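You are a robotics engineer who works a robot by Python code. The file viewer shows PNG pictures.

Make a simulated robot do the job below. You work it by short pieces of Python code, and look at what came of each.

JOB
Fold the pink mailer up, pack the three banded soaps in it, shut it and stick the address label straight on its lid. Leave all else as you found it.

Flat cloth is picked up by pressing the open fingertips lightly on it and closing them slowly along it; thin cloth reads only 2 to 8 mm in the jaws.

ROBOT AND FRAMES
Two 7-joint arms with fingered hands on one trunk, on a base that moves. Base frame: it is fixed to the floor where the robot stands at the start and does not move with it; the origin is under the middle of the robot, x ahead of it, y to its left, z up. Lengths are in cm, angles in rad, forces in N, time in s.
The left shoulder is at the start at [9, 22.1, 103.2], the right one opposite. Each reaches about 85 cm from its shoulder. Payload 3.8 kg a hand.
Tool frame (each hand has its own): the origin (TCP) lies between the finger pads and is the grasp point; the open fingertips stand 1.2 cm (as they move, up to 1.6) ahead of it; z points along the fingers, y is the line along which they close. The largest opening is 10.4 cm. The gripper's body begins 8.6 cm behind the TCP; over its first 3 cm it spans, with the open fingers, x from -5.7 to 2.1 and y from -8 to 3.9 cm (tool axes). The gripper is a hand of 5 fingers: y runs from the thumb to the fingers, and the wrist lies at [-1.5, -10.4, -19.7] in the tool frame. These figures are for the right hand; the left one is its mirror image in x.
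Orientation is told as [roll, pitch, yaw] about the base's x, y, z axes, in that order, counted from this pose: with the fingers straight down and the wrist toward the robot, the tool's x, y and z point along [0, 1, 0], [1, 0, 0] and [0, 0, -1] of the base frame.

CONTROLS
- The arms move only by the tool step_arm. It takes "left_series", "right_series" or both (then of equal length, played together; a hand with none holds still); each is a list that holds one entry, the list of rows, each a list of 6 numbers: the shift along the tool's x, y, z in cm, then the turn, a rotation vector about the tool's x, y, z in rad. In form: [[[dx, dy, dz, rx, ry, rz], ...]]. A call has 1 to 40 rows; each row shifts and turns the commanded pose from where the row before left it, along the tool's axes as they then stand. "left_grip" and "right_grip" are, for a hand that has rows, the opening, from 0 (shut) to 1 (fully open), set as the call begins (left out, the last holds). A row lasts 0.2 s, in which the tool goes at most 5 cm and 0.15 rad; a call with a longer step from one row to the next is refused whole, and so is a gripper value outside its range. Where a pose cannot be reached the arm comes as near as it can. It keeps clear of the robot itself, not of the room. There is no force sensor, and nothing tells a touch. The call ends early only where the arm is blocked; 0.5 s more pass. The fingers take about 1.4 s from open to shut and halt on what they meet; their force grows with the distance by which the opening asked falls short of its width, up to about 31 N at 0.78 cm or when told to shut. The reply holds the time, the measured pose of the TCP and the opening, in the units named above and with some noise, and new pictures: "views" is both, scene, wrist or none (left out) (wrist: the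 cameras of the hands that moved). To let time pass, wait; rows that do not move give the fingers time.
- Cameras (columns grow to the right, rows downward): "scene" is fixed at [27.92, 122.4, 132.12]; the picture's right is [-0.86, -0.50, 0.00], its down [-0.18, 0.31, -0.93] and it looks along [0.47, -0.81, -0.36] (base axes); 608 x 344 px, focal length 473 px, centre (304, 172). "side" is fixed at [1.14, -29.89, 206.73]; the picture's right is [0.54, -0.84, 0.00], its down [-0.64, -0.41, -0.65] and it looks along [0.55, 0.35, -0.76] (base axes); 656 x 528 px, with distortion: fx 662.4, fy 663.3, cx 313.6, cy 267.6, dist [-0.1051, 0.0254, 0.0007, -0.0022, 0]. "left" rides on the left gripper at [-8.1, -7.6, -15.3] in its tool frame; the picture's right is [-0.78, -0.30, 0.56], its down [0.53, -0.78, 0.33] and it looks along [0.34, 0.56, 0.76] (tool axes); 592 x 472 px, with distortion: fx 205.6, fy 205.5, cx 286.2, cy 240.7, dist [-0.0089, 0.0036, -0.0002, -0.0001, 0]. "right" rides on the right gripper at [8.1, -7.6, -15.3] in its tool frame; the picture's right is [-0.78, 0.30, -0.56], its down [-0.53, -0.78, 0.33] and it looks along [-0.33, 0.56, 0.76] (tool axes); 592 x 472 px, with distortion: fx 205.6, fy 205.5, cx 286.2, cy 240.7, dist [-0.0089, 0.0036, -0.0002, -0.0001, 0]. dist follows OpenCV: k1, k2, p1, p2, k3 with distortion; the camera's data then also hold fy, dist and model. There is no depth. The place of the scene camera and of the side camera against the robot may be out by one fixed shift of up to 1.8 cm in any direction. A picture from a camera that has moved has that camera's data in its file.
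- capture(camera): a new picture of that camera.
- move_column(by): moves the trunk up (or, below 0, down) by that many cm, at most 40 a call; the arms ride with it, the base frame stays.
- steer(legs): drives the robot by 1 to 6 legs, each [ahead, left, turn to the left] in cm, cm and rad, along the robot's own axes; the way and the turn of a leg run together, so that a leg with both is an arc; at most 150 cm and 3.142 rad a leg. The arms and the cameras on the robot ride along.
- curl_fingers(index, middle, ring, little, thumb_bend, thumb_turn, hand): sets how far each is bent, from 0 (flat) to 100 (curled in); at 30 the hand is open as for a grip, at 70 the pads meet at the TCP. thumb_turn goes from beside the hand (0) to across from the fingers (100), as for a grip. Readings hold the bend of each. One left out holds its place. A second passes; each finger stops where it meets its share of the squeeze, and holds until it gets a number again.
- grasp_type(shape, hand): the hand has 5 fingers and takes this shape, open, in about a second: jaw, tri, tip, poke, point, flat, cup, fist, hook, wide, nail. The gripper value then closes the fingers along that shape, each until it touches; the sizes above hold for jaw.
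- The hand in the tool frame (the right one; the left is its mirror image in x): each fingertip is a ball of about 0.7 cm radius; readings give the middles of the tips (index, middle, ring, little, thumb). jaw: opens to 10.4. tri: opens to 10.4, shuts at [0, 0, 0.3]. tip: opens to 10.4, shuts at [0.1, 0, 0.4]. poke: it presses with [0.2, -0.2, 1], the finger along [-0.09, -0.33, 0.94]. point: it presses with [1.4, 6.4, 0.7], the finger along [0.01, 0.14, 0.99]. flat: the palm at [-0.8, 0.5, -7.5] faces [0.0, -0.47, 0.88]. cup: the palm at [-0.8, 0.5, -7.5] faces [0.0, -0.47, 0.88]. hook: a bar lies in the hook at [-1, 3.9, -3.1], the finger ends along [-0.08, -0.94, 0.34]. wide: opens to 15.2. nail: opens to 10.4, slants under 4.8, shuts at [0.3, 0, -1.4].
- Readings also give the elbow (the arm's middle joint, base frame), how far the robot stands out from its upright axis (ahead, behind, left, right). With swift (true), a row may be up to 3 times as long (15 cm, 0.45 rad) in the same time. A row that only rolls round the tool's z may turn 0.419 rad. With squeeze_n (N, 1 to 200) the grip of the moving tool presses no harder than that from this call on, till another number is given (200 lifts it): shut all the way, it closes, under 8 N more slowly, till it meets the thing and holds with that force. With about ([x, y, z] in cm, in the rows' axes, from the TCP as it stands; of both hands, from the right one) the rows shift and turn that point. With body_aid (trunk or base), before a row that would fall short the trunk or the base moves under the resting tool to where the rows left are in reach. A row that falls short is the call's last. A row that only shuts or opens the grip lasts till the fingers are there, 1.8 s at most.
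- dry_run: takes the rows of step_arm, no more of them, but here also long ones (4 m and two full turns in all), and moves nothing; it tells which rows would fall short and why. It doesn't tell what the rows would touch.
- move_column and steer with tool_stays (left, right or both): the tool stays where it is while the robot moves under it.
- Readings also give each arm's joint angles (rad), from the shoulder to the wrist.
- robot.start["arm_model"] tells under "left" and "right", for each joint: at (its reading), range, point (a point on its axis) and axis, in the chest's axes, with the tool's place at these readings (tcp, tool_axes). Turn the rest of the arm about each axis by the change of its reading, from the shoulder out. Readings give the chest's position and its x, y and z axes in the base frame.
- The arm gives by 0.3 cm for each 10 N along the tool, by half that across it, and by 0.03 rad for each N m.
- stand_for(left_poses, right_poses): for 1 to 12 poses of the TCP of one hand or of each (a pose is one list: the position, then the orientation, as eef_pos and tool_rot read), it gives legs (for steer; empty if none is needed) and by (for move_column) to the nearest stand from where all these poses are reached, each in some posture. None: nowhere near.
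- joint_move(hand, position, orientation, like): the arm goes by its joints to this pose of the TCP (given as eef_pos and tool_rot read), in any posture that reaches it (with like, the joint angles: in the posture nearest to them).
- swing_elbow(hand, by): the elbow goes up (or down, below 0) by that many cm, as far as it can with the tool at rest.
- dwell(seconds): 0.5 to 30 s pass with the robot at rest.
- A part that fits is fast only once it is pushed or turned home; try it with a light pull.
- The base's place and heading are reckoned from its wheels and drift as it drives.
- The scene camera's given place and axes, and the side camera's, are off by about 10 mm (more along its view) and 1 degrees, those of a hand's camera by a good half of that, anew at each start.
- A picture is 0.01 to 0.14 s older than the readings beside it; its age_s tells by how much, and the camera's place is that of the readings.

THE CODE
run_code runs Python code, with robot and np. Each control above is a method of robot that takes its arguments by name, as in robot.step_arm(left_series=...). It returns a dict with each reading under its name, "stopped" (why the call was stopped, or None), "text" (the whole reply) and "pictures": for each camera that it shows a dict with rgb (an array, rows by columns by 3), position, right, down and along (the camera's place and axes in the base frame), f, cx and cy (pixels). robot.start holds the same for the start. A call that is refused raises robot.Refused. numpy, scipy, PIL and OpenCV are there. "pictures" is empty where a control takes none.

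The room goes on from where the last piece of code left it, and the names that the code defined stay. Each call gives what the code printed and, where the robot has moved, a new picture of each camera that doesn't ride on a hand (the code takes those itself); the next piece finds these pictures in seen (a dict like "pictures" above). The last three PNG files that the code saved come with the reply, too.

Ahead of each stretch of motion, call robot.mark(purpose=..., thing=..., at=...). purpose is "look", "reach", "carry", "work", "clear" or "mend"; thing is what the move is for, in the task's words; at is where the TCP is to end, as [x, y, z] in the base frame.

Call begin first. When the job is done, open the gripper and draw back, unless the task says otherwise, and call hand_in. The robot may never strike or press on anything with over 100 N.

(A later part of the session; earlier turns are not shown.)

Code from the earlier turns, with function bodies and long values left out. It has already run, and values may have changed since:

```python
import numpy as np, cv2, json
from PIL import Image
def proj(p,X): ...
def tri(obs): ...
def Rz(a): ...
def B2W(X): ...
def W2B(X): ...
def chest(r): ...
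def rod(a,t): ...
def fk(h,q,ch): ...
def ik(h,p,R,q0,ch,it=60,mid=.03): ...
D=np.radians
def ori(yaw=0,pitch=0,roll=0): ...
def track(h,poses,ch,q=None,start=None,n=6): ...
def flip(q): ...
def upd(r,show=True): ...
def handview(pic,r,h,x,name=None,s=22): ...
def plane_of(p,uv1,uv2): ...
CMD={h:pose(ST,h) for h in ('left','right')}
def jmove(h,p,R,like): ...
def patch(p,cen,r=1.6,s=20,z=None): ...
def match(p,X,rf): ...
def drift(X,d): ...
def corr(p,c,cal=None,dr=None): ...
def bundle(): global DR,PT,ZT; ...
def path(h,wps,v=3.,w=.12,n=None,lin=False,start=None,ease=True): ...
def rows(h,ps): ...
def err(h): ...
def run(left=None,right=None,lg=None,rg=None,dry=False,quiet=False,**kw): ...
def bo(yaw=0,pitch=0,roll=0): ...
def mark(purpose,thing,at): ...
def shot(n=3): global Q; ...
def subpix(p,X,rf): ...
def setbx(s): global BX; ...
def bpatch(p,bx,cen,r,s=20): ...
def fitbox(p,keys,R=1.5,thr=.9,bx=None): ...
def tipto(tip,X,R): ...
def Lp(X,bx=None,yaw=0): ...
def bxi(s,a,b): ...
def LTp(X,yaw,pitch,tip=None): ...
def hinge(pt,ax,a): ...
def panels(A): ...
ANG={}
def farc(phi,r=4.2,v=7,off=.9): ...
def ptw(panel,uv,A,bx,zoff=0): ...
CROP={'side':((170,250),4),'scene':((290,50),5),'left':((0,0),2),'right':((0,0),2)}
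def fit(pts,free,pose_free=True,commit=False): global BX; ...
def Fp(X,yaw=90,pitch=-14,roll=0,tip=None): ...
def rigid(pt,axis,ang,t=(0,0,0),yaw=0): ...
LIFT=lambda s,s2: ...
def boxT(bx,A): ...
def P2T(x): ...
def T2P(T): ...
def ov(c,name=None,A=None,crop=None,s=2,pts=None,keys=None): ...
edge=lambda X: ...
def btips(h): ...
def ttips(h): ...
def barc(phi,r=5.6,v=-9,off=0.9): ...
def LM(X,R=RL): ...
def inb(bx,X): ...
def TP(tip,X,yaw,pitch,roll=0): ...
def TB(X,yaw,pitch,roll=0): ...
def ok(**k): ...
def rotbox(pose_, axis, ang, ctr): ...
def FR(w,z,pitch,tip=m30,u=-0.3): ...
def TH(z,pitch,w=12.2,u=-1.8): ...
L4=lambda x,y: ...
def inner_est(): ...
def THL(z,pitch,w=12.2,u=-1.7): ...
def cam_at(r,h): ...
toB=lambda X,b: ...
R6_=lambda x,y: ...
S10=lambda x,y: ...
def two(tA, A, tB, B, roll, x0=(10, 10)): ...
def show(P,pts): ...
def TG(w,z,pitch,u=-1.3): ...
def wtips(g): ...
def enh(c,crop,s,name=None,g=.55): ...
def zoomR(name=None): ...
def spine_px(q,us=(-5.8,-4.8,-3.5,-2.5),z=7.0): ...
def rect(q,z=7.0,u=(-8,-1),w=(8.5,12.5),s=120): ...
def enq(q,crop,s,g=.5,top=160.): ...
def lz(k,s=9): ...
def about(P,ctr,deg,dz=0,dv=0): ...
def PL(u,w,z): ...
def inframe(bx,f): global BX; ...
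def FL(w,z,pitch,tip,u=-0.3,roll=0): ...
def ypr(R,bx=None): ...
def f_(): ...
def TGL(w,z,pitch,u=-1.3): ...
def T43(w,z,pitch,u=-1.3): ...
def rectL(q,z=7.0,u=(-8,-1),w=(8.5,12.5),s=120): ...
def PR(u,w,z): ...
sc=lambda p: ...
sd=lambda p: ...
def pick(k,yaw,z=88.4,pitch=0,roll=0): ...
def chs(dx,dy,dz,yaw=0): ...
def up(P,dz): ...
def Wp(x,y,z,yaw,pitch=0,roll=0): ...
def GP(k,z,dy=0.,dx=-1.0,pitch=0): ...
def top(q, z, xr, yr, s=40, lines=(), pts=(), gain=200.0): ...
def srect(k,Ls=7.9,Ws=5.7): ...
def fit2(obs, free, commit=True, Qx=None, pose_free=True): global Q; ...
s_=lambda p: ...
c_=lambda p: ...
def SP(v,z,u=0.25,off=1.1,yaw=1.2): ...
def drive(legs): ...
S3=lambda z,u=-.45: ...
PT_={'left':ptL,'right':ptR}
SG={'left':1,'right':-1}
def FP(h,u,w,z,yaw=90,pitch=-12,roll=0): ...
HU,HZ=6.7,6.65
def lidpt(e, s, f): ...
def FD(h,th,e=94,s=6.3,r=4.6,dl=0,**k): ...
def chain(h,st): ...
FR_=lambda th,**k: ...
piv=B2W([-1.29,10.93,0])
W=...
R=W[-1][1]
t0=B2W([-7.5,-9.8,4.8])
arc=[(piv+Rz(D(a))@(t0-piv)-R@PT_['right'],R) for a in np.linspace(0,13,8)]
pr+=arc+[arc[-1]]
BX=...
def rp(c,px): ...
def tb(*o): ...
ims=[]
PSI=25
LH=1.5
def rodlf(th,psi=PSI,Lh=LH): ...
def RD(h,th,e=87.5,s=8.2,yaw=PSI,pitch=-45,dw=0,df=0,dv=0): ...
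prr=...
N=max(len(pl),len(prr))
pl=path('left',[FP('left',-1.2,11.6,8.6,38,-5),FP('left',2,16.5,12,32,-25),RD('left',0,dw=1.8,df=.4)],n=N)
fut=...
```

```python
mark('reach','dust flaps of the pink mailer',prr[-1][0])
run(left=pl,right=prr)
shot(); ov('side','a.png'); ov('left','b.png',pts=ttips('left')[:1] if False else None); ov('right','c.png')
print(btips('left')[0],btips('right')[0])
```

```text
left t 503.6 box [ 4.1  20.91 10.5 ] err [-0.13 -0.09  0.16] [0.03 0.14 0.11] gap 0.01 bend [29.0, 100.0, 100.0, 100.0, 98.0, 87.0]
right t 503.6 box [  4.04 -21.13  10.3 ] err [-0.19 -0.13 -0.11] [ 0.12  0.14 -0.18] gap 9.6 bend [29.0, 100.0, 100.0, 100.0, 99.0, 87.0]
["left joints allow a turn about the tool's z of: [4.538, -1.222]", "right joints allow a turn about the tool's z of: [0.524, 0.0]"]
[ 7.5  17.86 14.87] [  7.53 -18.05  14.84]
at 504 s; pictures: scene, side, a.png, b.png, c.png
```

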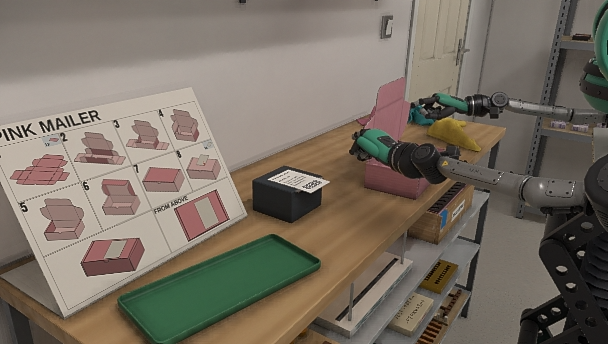

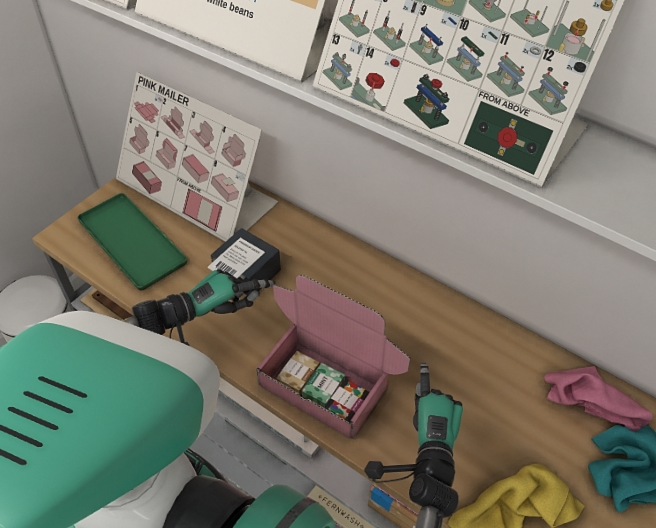

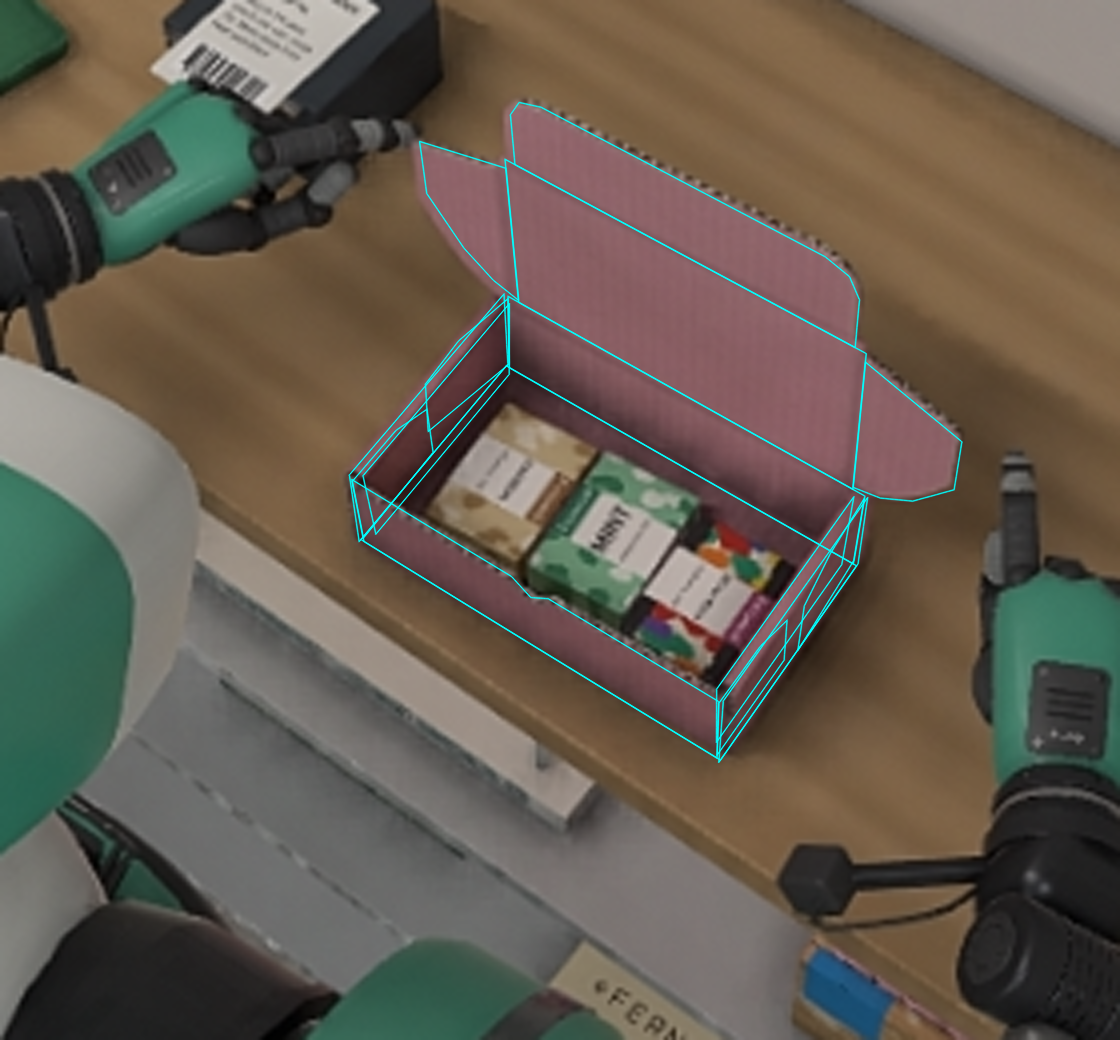

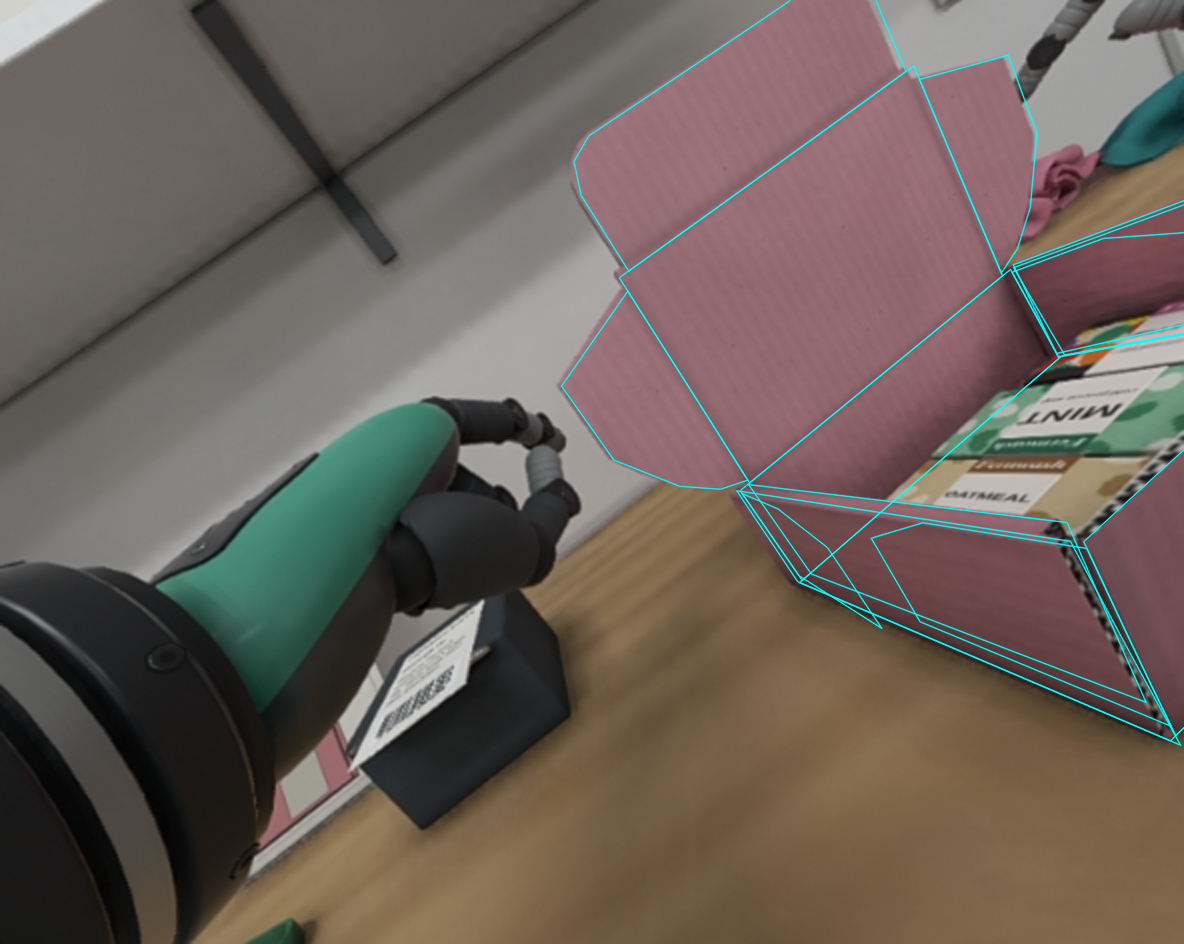

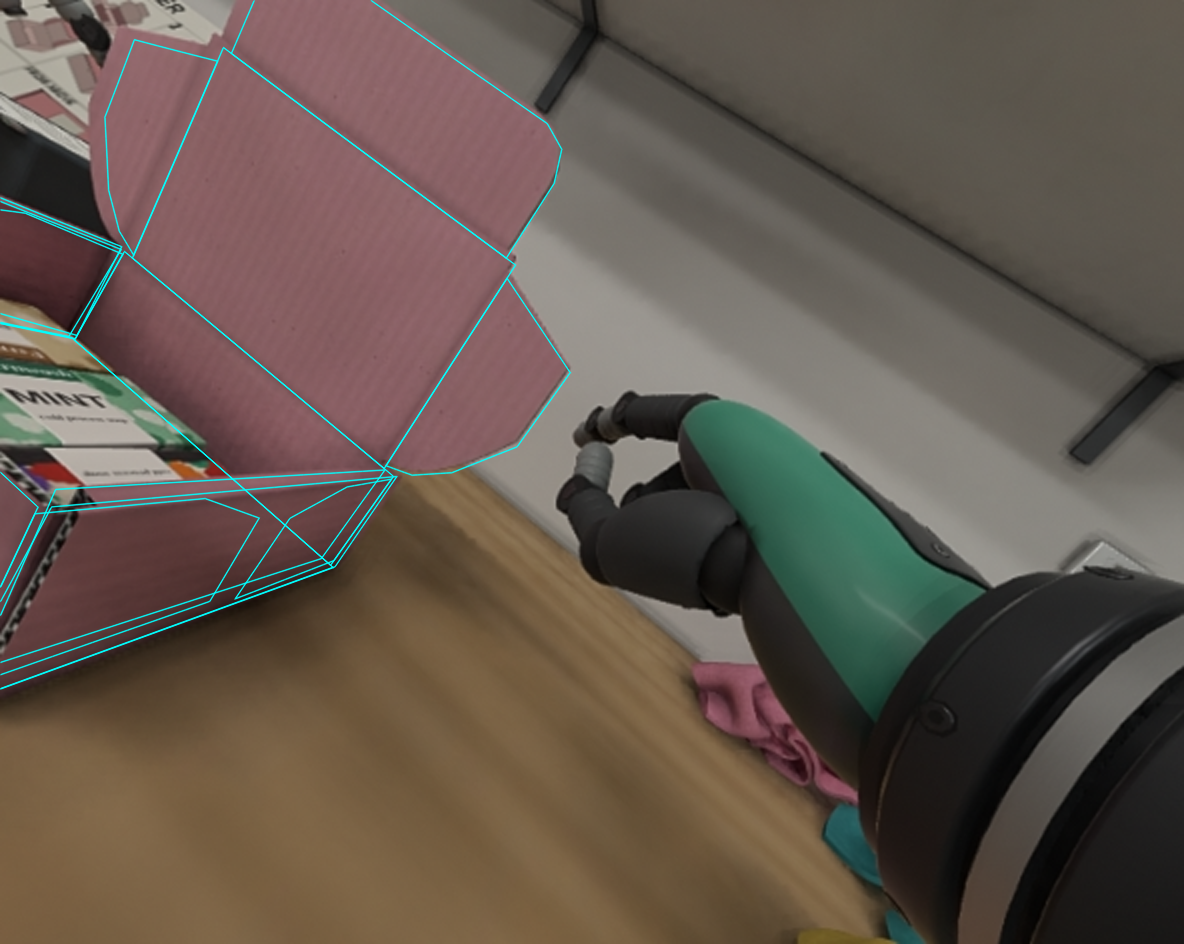

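```python
tb(('side',(413,143)),('left',(558,385)),('right',(118,27)))
tb(('side',(961,437)),('right',(571,368)),('left',(1001,57)))
def seq(h): return [RD(h,0,dw=1.2,df=-.1,dv=.1),RD(h,0,dw=.5,df=-.3,dv=.1),RD(h,3,dw=.15,dv=.1)]+[RD(h,t,dw=max(0,.1*(30-t)/30),dv=.1) for t in (9,16,23,30,37,44,50)]
pl,prr=seq('left'),seq('right')
if ok(left=pl,right=prr):
    mark('work','fold the dust flaps in',prr[-1][0])
    run(left=pl,right=prr)
    ANG.update(dL=50,dR=50)
    shot(); ov('side','a.png'); ov('left','b.png'); ov('right','c.png')
    print(btips('left')[0],btips('right')[0])
```

```text
[ 5.94 15.99 16.98] [0.13 0.05 0.15]
[  6.24 -15.68  17.08] [0.05 0.05 0.05]
every row is in reach
left fingertips at the last pose, as now bent (base frame): [[63.9, 21.5, 100.6], [57.0, 27.8, 99.8], [57.2, 29.3, 99.9], [57.5, 30.5, 100.2], [60.1, 23.0, 100.3]]
right fingertips at the last pose, as now bent (base frame): [[62.9, -6.7, 100.6], [55.6, -12.3, 99.7], [55.7, -13.8, 99.9], [55.8, -15.2, 100.1], [59.0, -8.0, 100.2]]
left t 506.1 box [ 0.22 17.29 10.37] err [-0.2  -0.04  0.2 ] [-0.56  0.05  0.14] gap 0.01 bend [28.0, 100.0, 100.0, 100.0, 98.0, 87.0]
right t 506.1 box [  0.16 -17.43  10.22] err [-0.27 -0.29 -0.03] [ 0.59 -0.04 -0.45] gap 0.0 bend [29.0, 100.0, 100.0, 100.0, 99.0, 87.0]
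["left joints allow a turn about the tool's z of: [4.712, -1.047]", "right joints allow a turn about the tool's z of: [0.349, -0.349]"]
[ 3.72 14.16 14.97] [  3.63 -14.45  14.65]
at 506 s; pictures: scene, side, a.png, b.png, c.png
```

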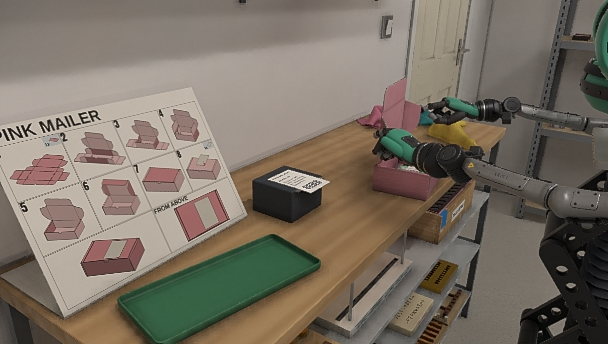

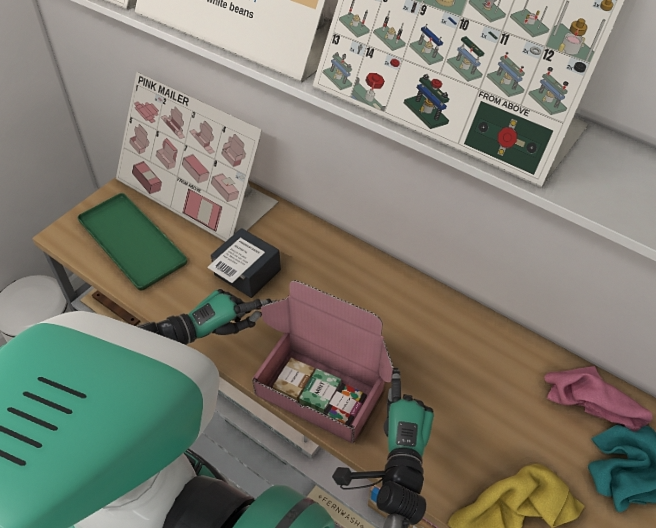

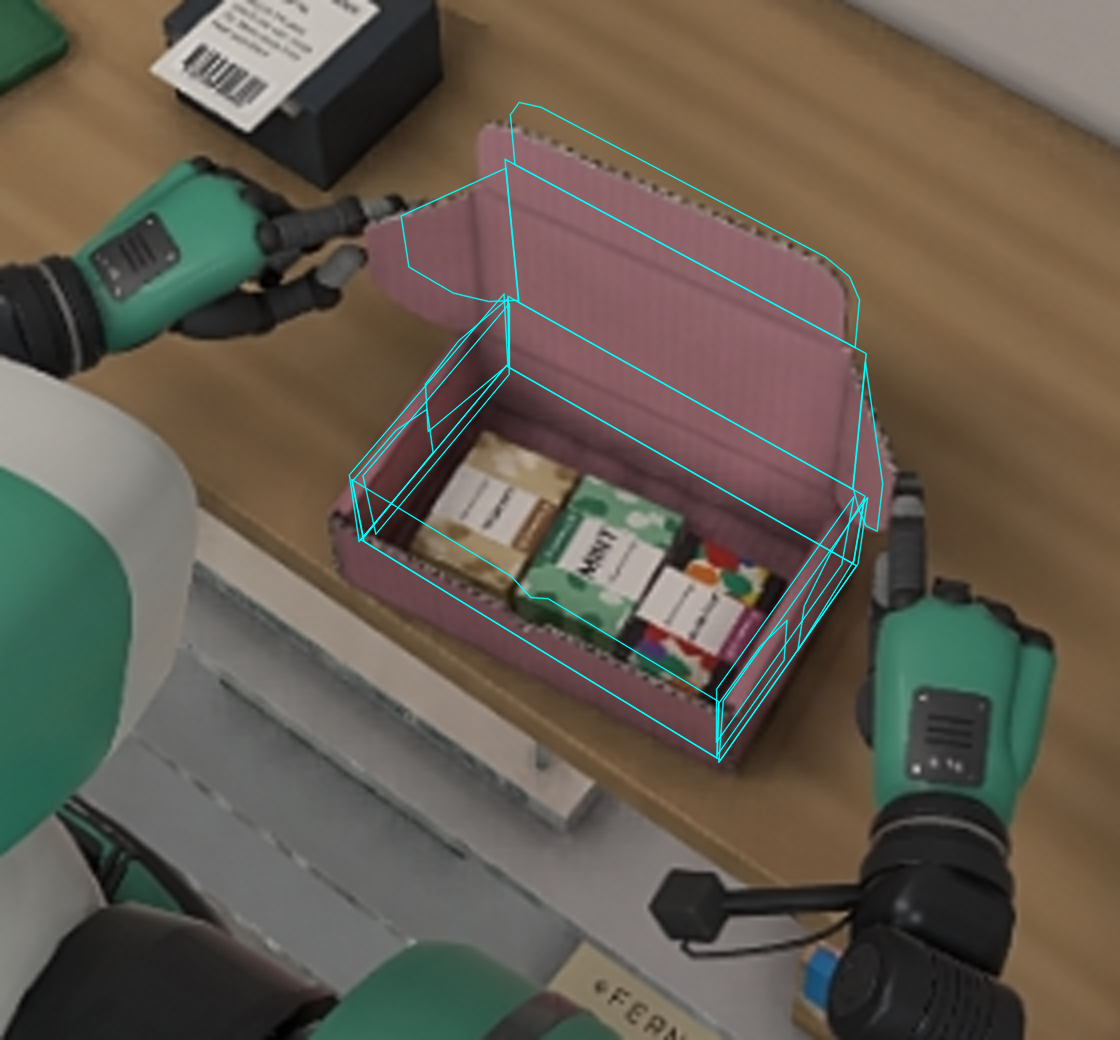

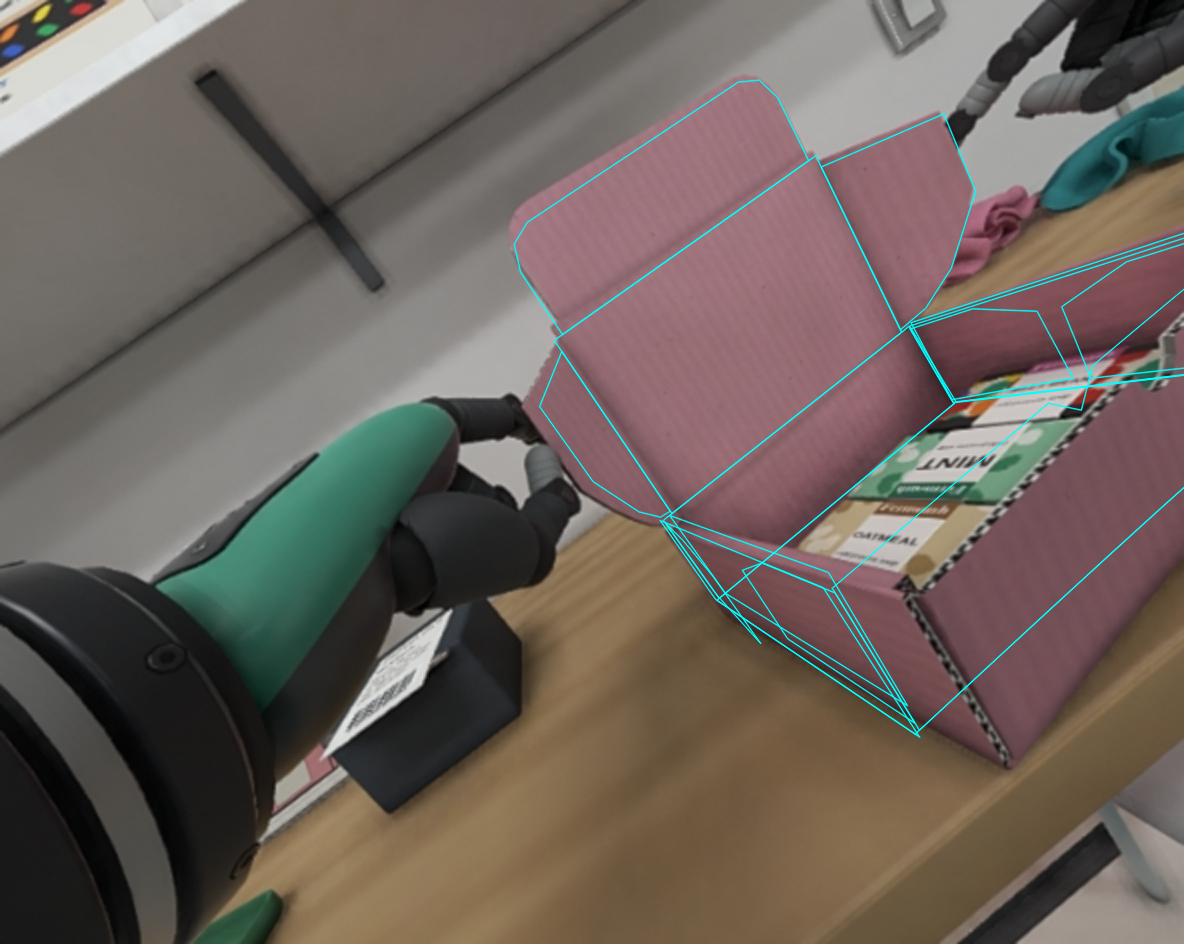

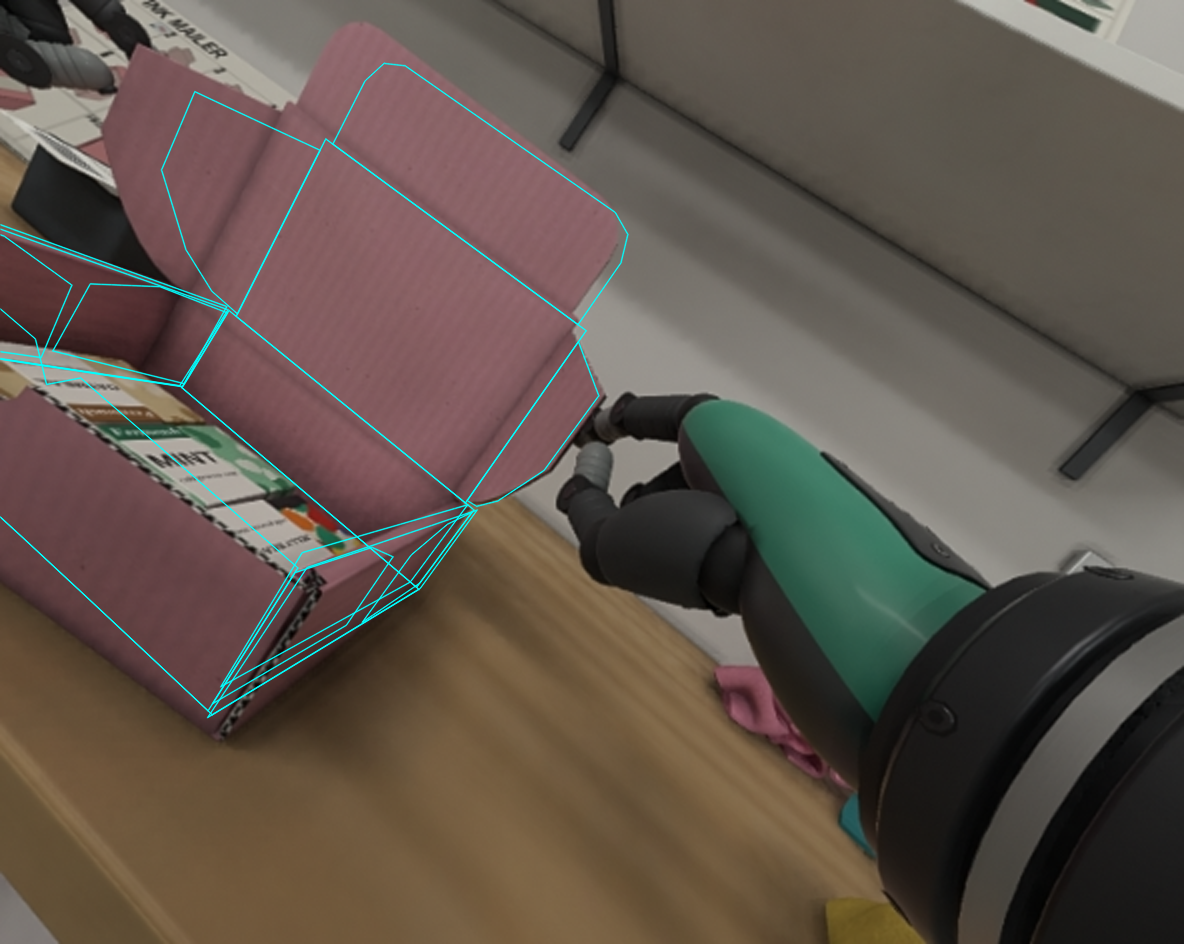

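```python
obs=[('side','dL',(23.4,15.8),(364,232)),('side','f',(-13.1,11),(333,523)),('side','f',(-13.1,-11),(730,710)),('side','floor',(-6.75,-11.3),(731,772)),('side','floor',(-6.75,11.3),(340,580)),
('left','dL',(23.4,15.8),(521,406)),('left','lid',(25.95,10.3),(550,329)),('left','lid',(25.95,-10.3),(812,153)),('left','dR',(23.4,-15.8),(941,112)),('left','floor',(-6.75,11.1),(1014,770)),('left','f',(-13.1,11),(922,594)),
('right','dL',(23.4,15.8),(135,45)),('right','dL',(18.85,15.8),(102,129)),('right','lid',(25.95,10.3),(289,101)),('right','dR',(23.4,-15.8),(604,397)),('right','floor',(-6.75,-11.1),(218,741)),('right','f',(-13.1,-11),(308,584))]
BXp=dict(BX)
fit(obs,['f','lid','dL','dR'],commit=True)
ov('side','a.png'); ov('left','b.png'); ov('right','c.png')
def flapco(h,X=None):
    # fingertip in the flap's own frame: s along lid, a along flap, b off its outer face
    X=btips(h)[0] if X is None else X; e=D(180-ANG['b']-ANG['lid']); th=D(ANG['dL' if h=='left' else 'dR'])
    hu=6.6+6.5*np.cos(D(ANG['b'])); du,dz=X[0]-hu,X[2]-HZ
    s=-du*np.cos(e)+dz*np.sin(e); f=-du*np.sin(e)-dz*np.cos(e); l=abs(X[1])-10.3
    return np.array([s,l*np.cos(th)+f*np.sin(th),l*np.sin(th)-f*np.cos(th)])
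for h in ('left','right'): print(h,btips(h)[0],flapco(h))
for u,v in ((-6.75,-11.35),(-6.75,11.35)):
    X=B2W([u,v,0]); print(X, X[0]-(49.4+.083*X[1]))
print(HU,HZ)
```

```text
[58.4   7.58 85.96] 3.47 {'f': np.float64(88.3), 'lid': np.float64(5.0), 'dL': np.float64(39.7), 'dR': np.float64(46.1)} res mm [2.1 1.9 0.7 0.7 1.  3.3 1.6 2.  3.6 4.9 0.8 1.1 3.3 1.7 2.1 3.8 0.4]
left [ 6.36 13.71 14.97] [8.34 2.64 2.15]
right [  3.53 -14.76  14.65] [8.16 5.16 1.23]
[52.35 -4.16 85.96] 3.2971456935590524
[50.98 18.5  85.96] 0.04360857953197694
6.7 6.65
at 506 s; pictures: a.png, b.png, c.png
```

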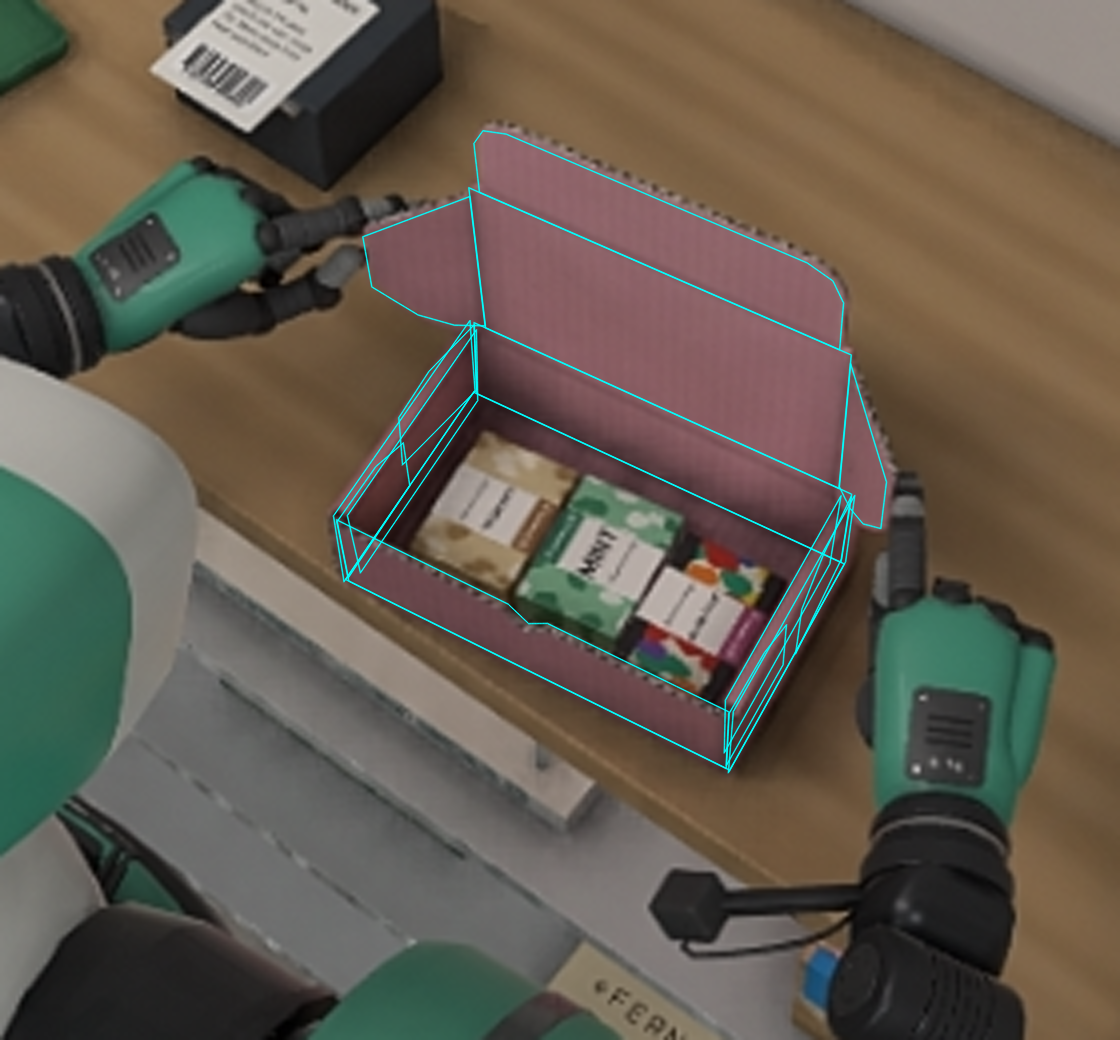

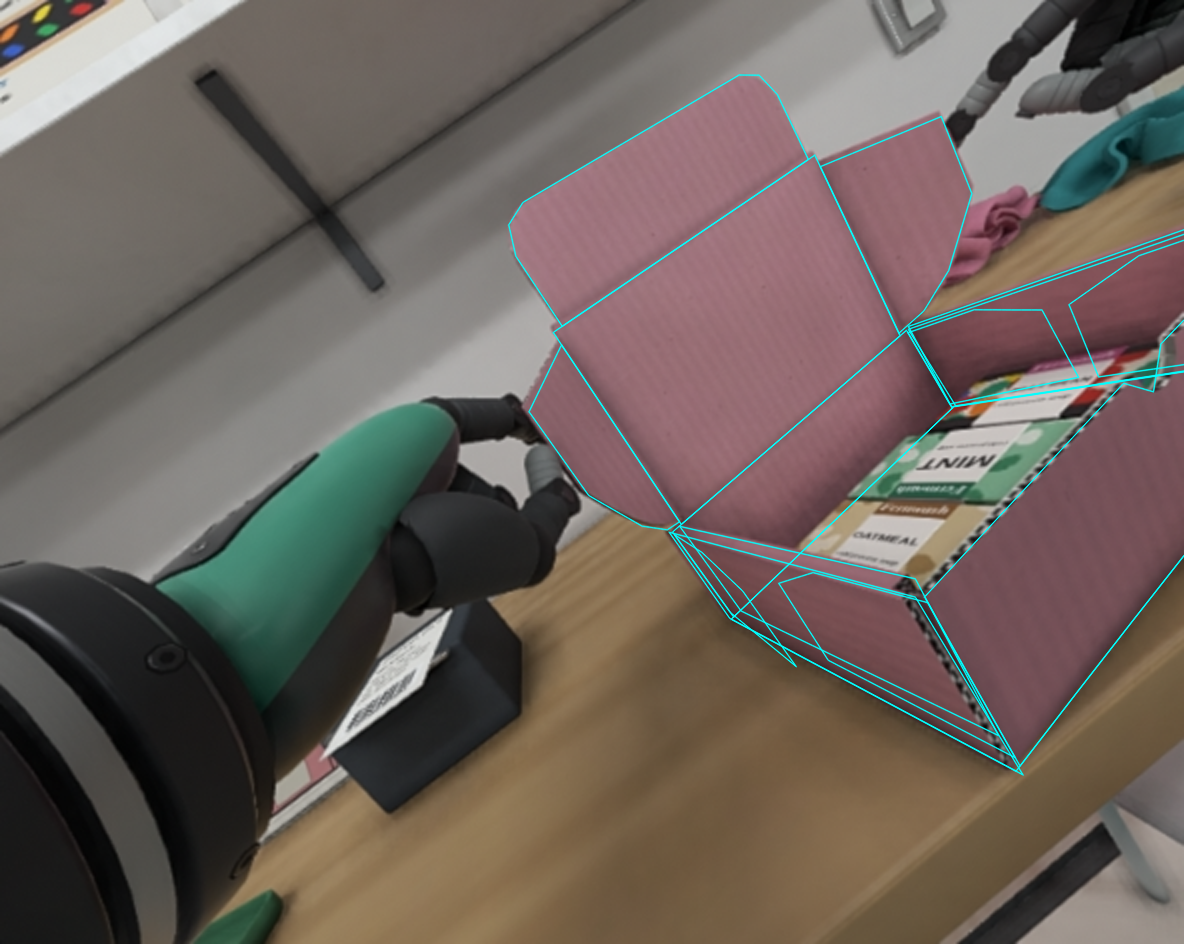

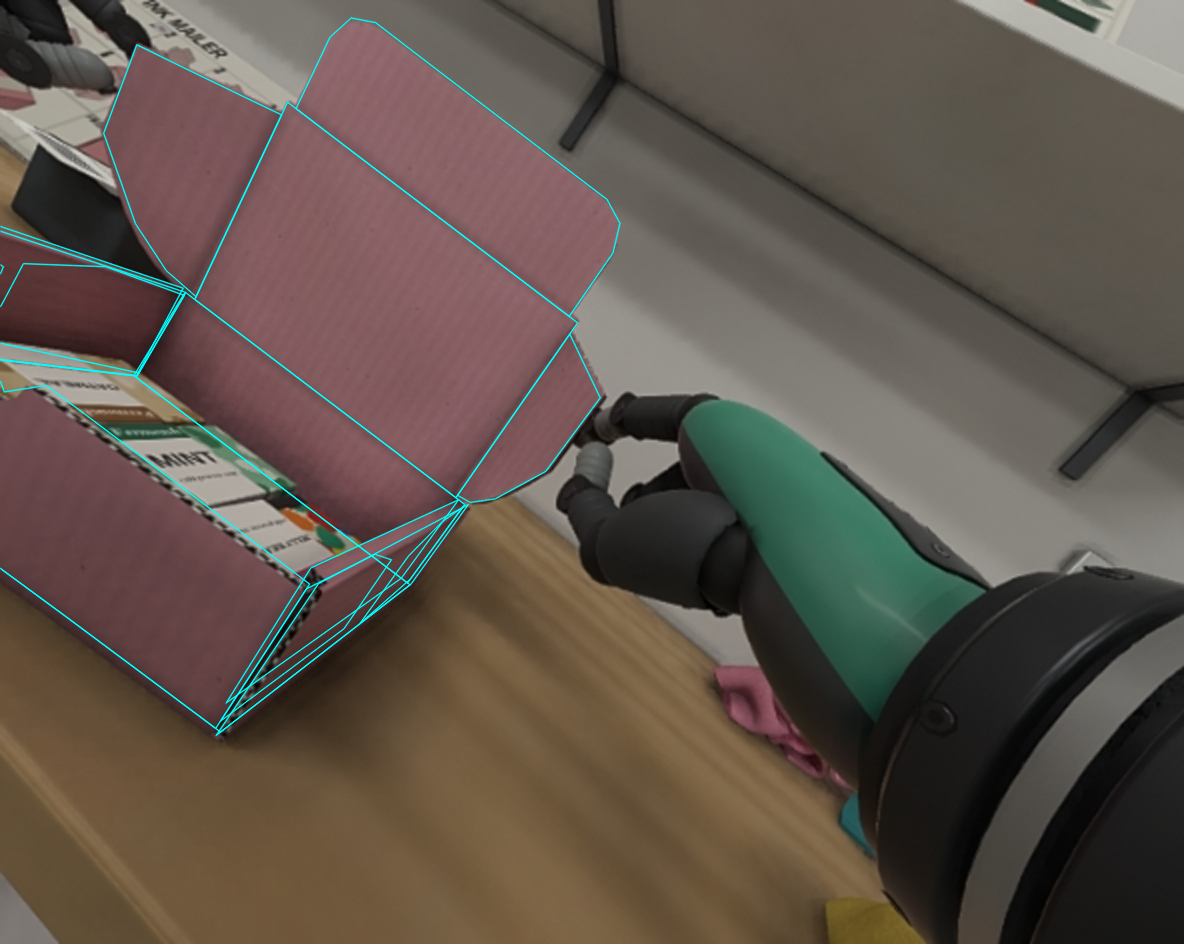

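```python
def dE(h,t0,t1,e=87):
    l=5.5*(np.cos(D(t1))-np.cos(D(t0))); f=5.5*(np.sin(D(t1))-np.sin(D(t0)))
    return Rz(BX['th'])@np.array([-f*np.sin(D(e)),SG[h]*l,-f*np.cos(D(e))])
PSI=12; LH=1.4
def rodlf(th,psi=None,Lh=None):
    psi=PSI if psi is None else psi; Lh=LH if Lh is None else Lh
    a=D(th); p=D(psi)
    if th+psi<=90:
        E=5.5*np.array([np.cos(a),np.sin(a)]); return E+1.0*np.array([np.cos(p),-np.sin(p)])+Lh*np.array([-np.sin(p),-np.cos(p)])
    b=1.0-.15*min(1,(th+psi-90)/12); r=5.5-Lh
    return np.array([r*np.cos(a)+b*np.sin(a),r*np.sin(a)-b*np.cos(a)])
def RD(h,th,e=87,s=8.1,yaw=None,pitch=-45,dw=0,df=0,dv=0):
    l,f=rodlf(th); u,z=lidpt(e,s,f+df); return FP(h,u-.0,10.3+l+dw+SG[h]*dv,z,PSI if yaw is None else yaw,pitch)
P={}
for h,t0 in (('left',40),('right',46)):
    p0,R_=CMD[h]
    P[h]=[(p0+dE(h,t0,t)+[b,0,0],R_) for t,b in zip(np.linspace(t0,t0-27,5)[1:],(.15,.3,.4,.4))]
    p1=P[h][-1][0]+Rz(BX['th'])@[0,SG[h]*.5,0]; P[h].append((p1,R_))
    P[h]+=path(h,[RD(h,18,dw=.9)],start=P[h][-1],n=3)
    print(h,[W2B(p+R@PT_[h]) for p,R in P[h]])
fut={h:[RD(h,t) for t in range(18,79,8)]+[RD(h,t,yaw=12+(t-78)*1) for t in (84,91,98,104)]+[RD(h,102,e=e,yaw=38+(87-e)*.25,pitch=-45+(87-e)*.25) for e in range(82,36,-6)] for h in ('left','right')}
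print(ok(left=P['left']+fut['left'],right=P['right']+fut['right']))
```

```text
left [array([ 7.2 , 14.07, 14.76]), array([ 7.91, 14.39, 14.79]), array([ 8.61, 14.64, 14.82]), array([ 9.23, 14.82, 14.86]), array([ 9.23, 15.32, 14.86]), array([ 8.25, 15.88, 14.81]), array([ 7.22, 16.48, 14.77]), array([ 6.15, 17.12, 14.73])]
right [array([  4.47, -14.75,  14.76]), array([  5.14, -15.14,  14.79]), array([  5.81, -15.46,  14.82]), array([  6.4 , -15.7 ,  14.85]), array([  6.4 , -16.2 ,  14.85]), array([  6.33, -16.5 ,  14.81]), array([  6.24, -16.81,  14.77]), array([  6.15, -17.12,  14.73])]
every row is in reach
left fingertips at the last pose, as now bent (base frame): [[55.4, 17.5, 94.6], [50.9, 25.8, 95.6], [51.7, 27.2, 95.8], [52.4, 28.2, 96.2], [52.3, 20.3, 95.1]]
right fingertips at the last pose, as now bent (base frame): [[56.5, -2.9, 94.5], [53.1, -11.6, 95.4], [54.1, -12.8, 95.7], [54.9, -13.9, 96.1], [53.9, -6.2, 95.0]]
True
at 507 s; pictures: scene, side
```

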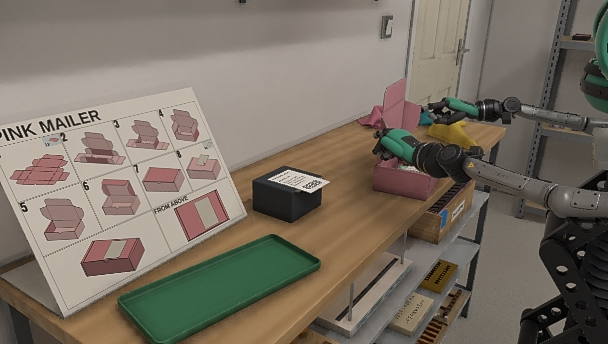

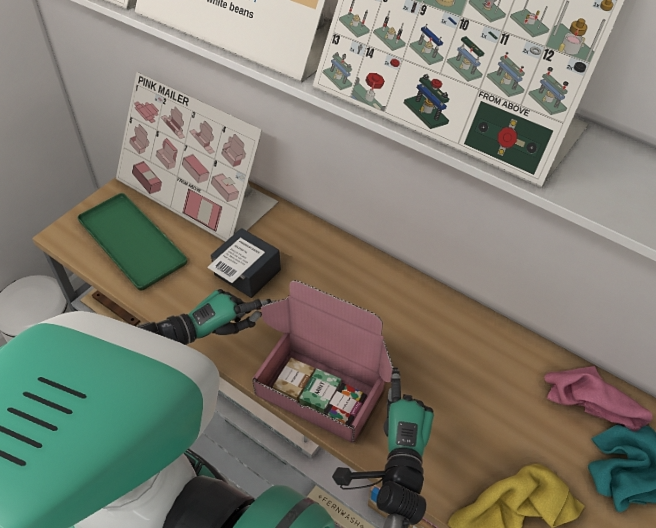

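```python
mark('mend','dust flaps: set both fingers evenly on their edges',P['right'][-1][0])
run(left=P['left'],right=P['right'])
ANG.update(dL=17,dR=20)
shot(); ov('side','a.png'); ov('left','b.png'); ov('right','c.png')
print(btips('left')[0],btips('right')[0])
```

```text
left t 508.7 box [ 1.89 19.23 10.37] err [-0.15 -0.21  0.2 ] [0.27 0.16 0.12] gap 0.01 bend [29.0, 100.0, 100.0, 100.0, 98.0, 87.0]
right t 508.7 box [  1.98 -19.56  10.16] err [-0.07 -0.14 -0.08] [0.31 0.11 0.04] gap 9.61 bend [29.0, 100.0, 100.0, 100.0, 99.0, 87.0]
["left joints allow a turn about the tool's z of: [0.873, -0.524]", "right joints allow a turn about the tool's z of: [0.175, -0.524]"]
[ 5.97 16.88 14.81] [  6.01 -17.31  14.61]
at 509 s; pictures: scene, side, a.png, b.png, c.png
```

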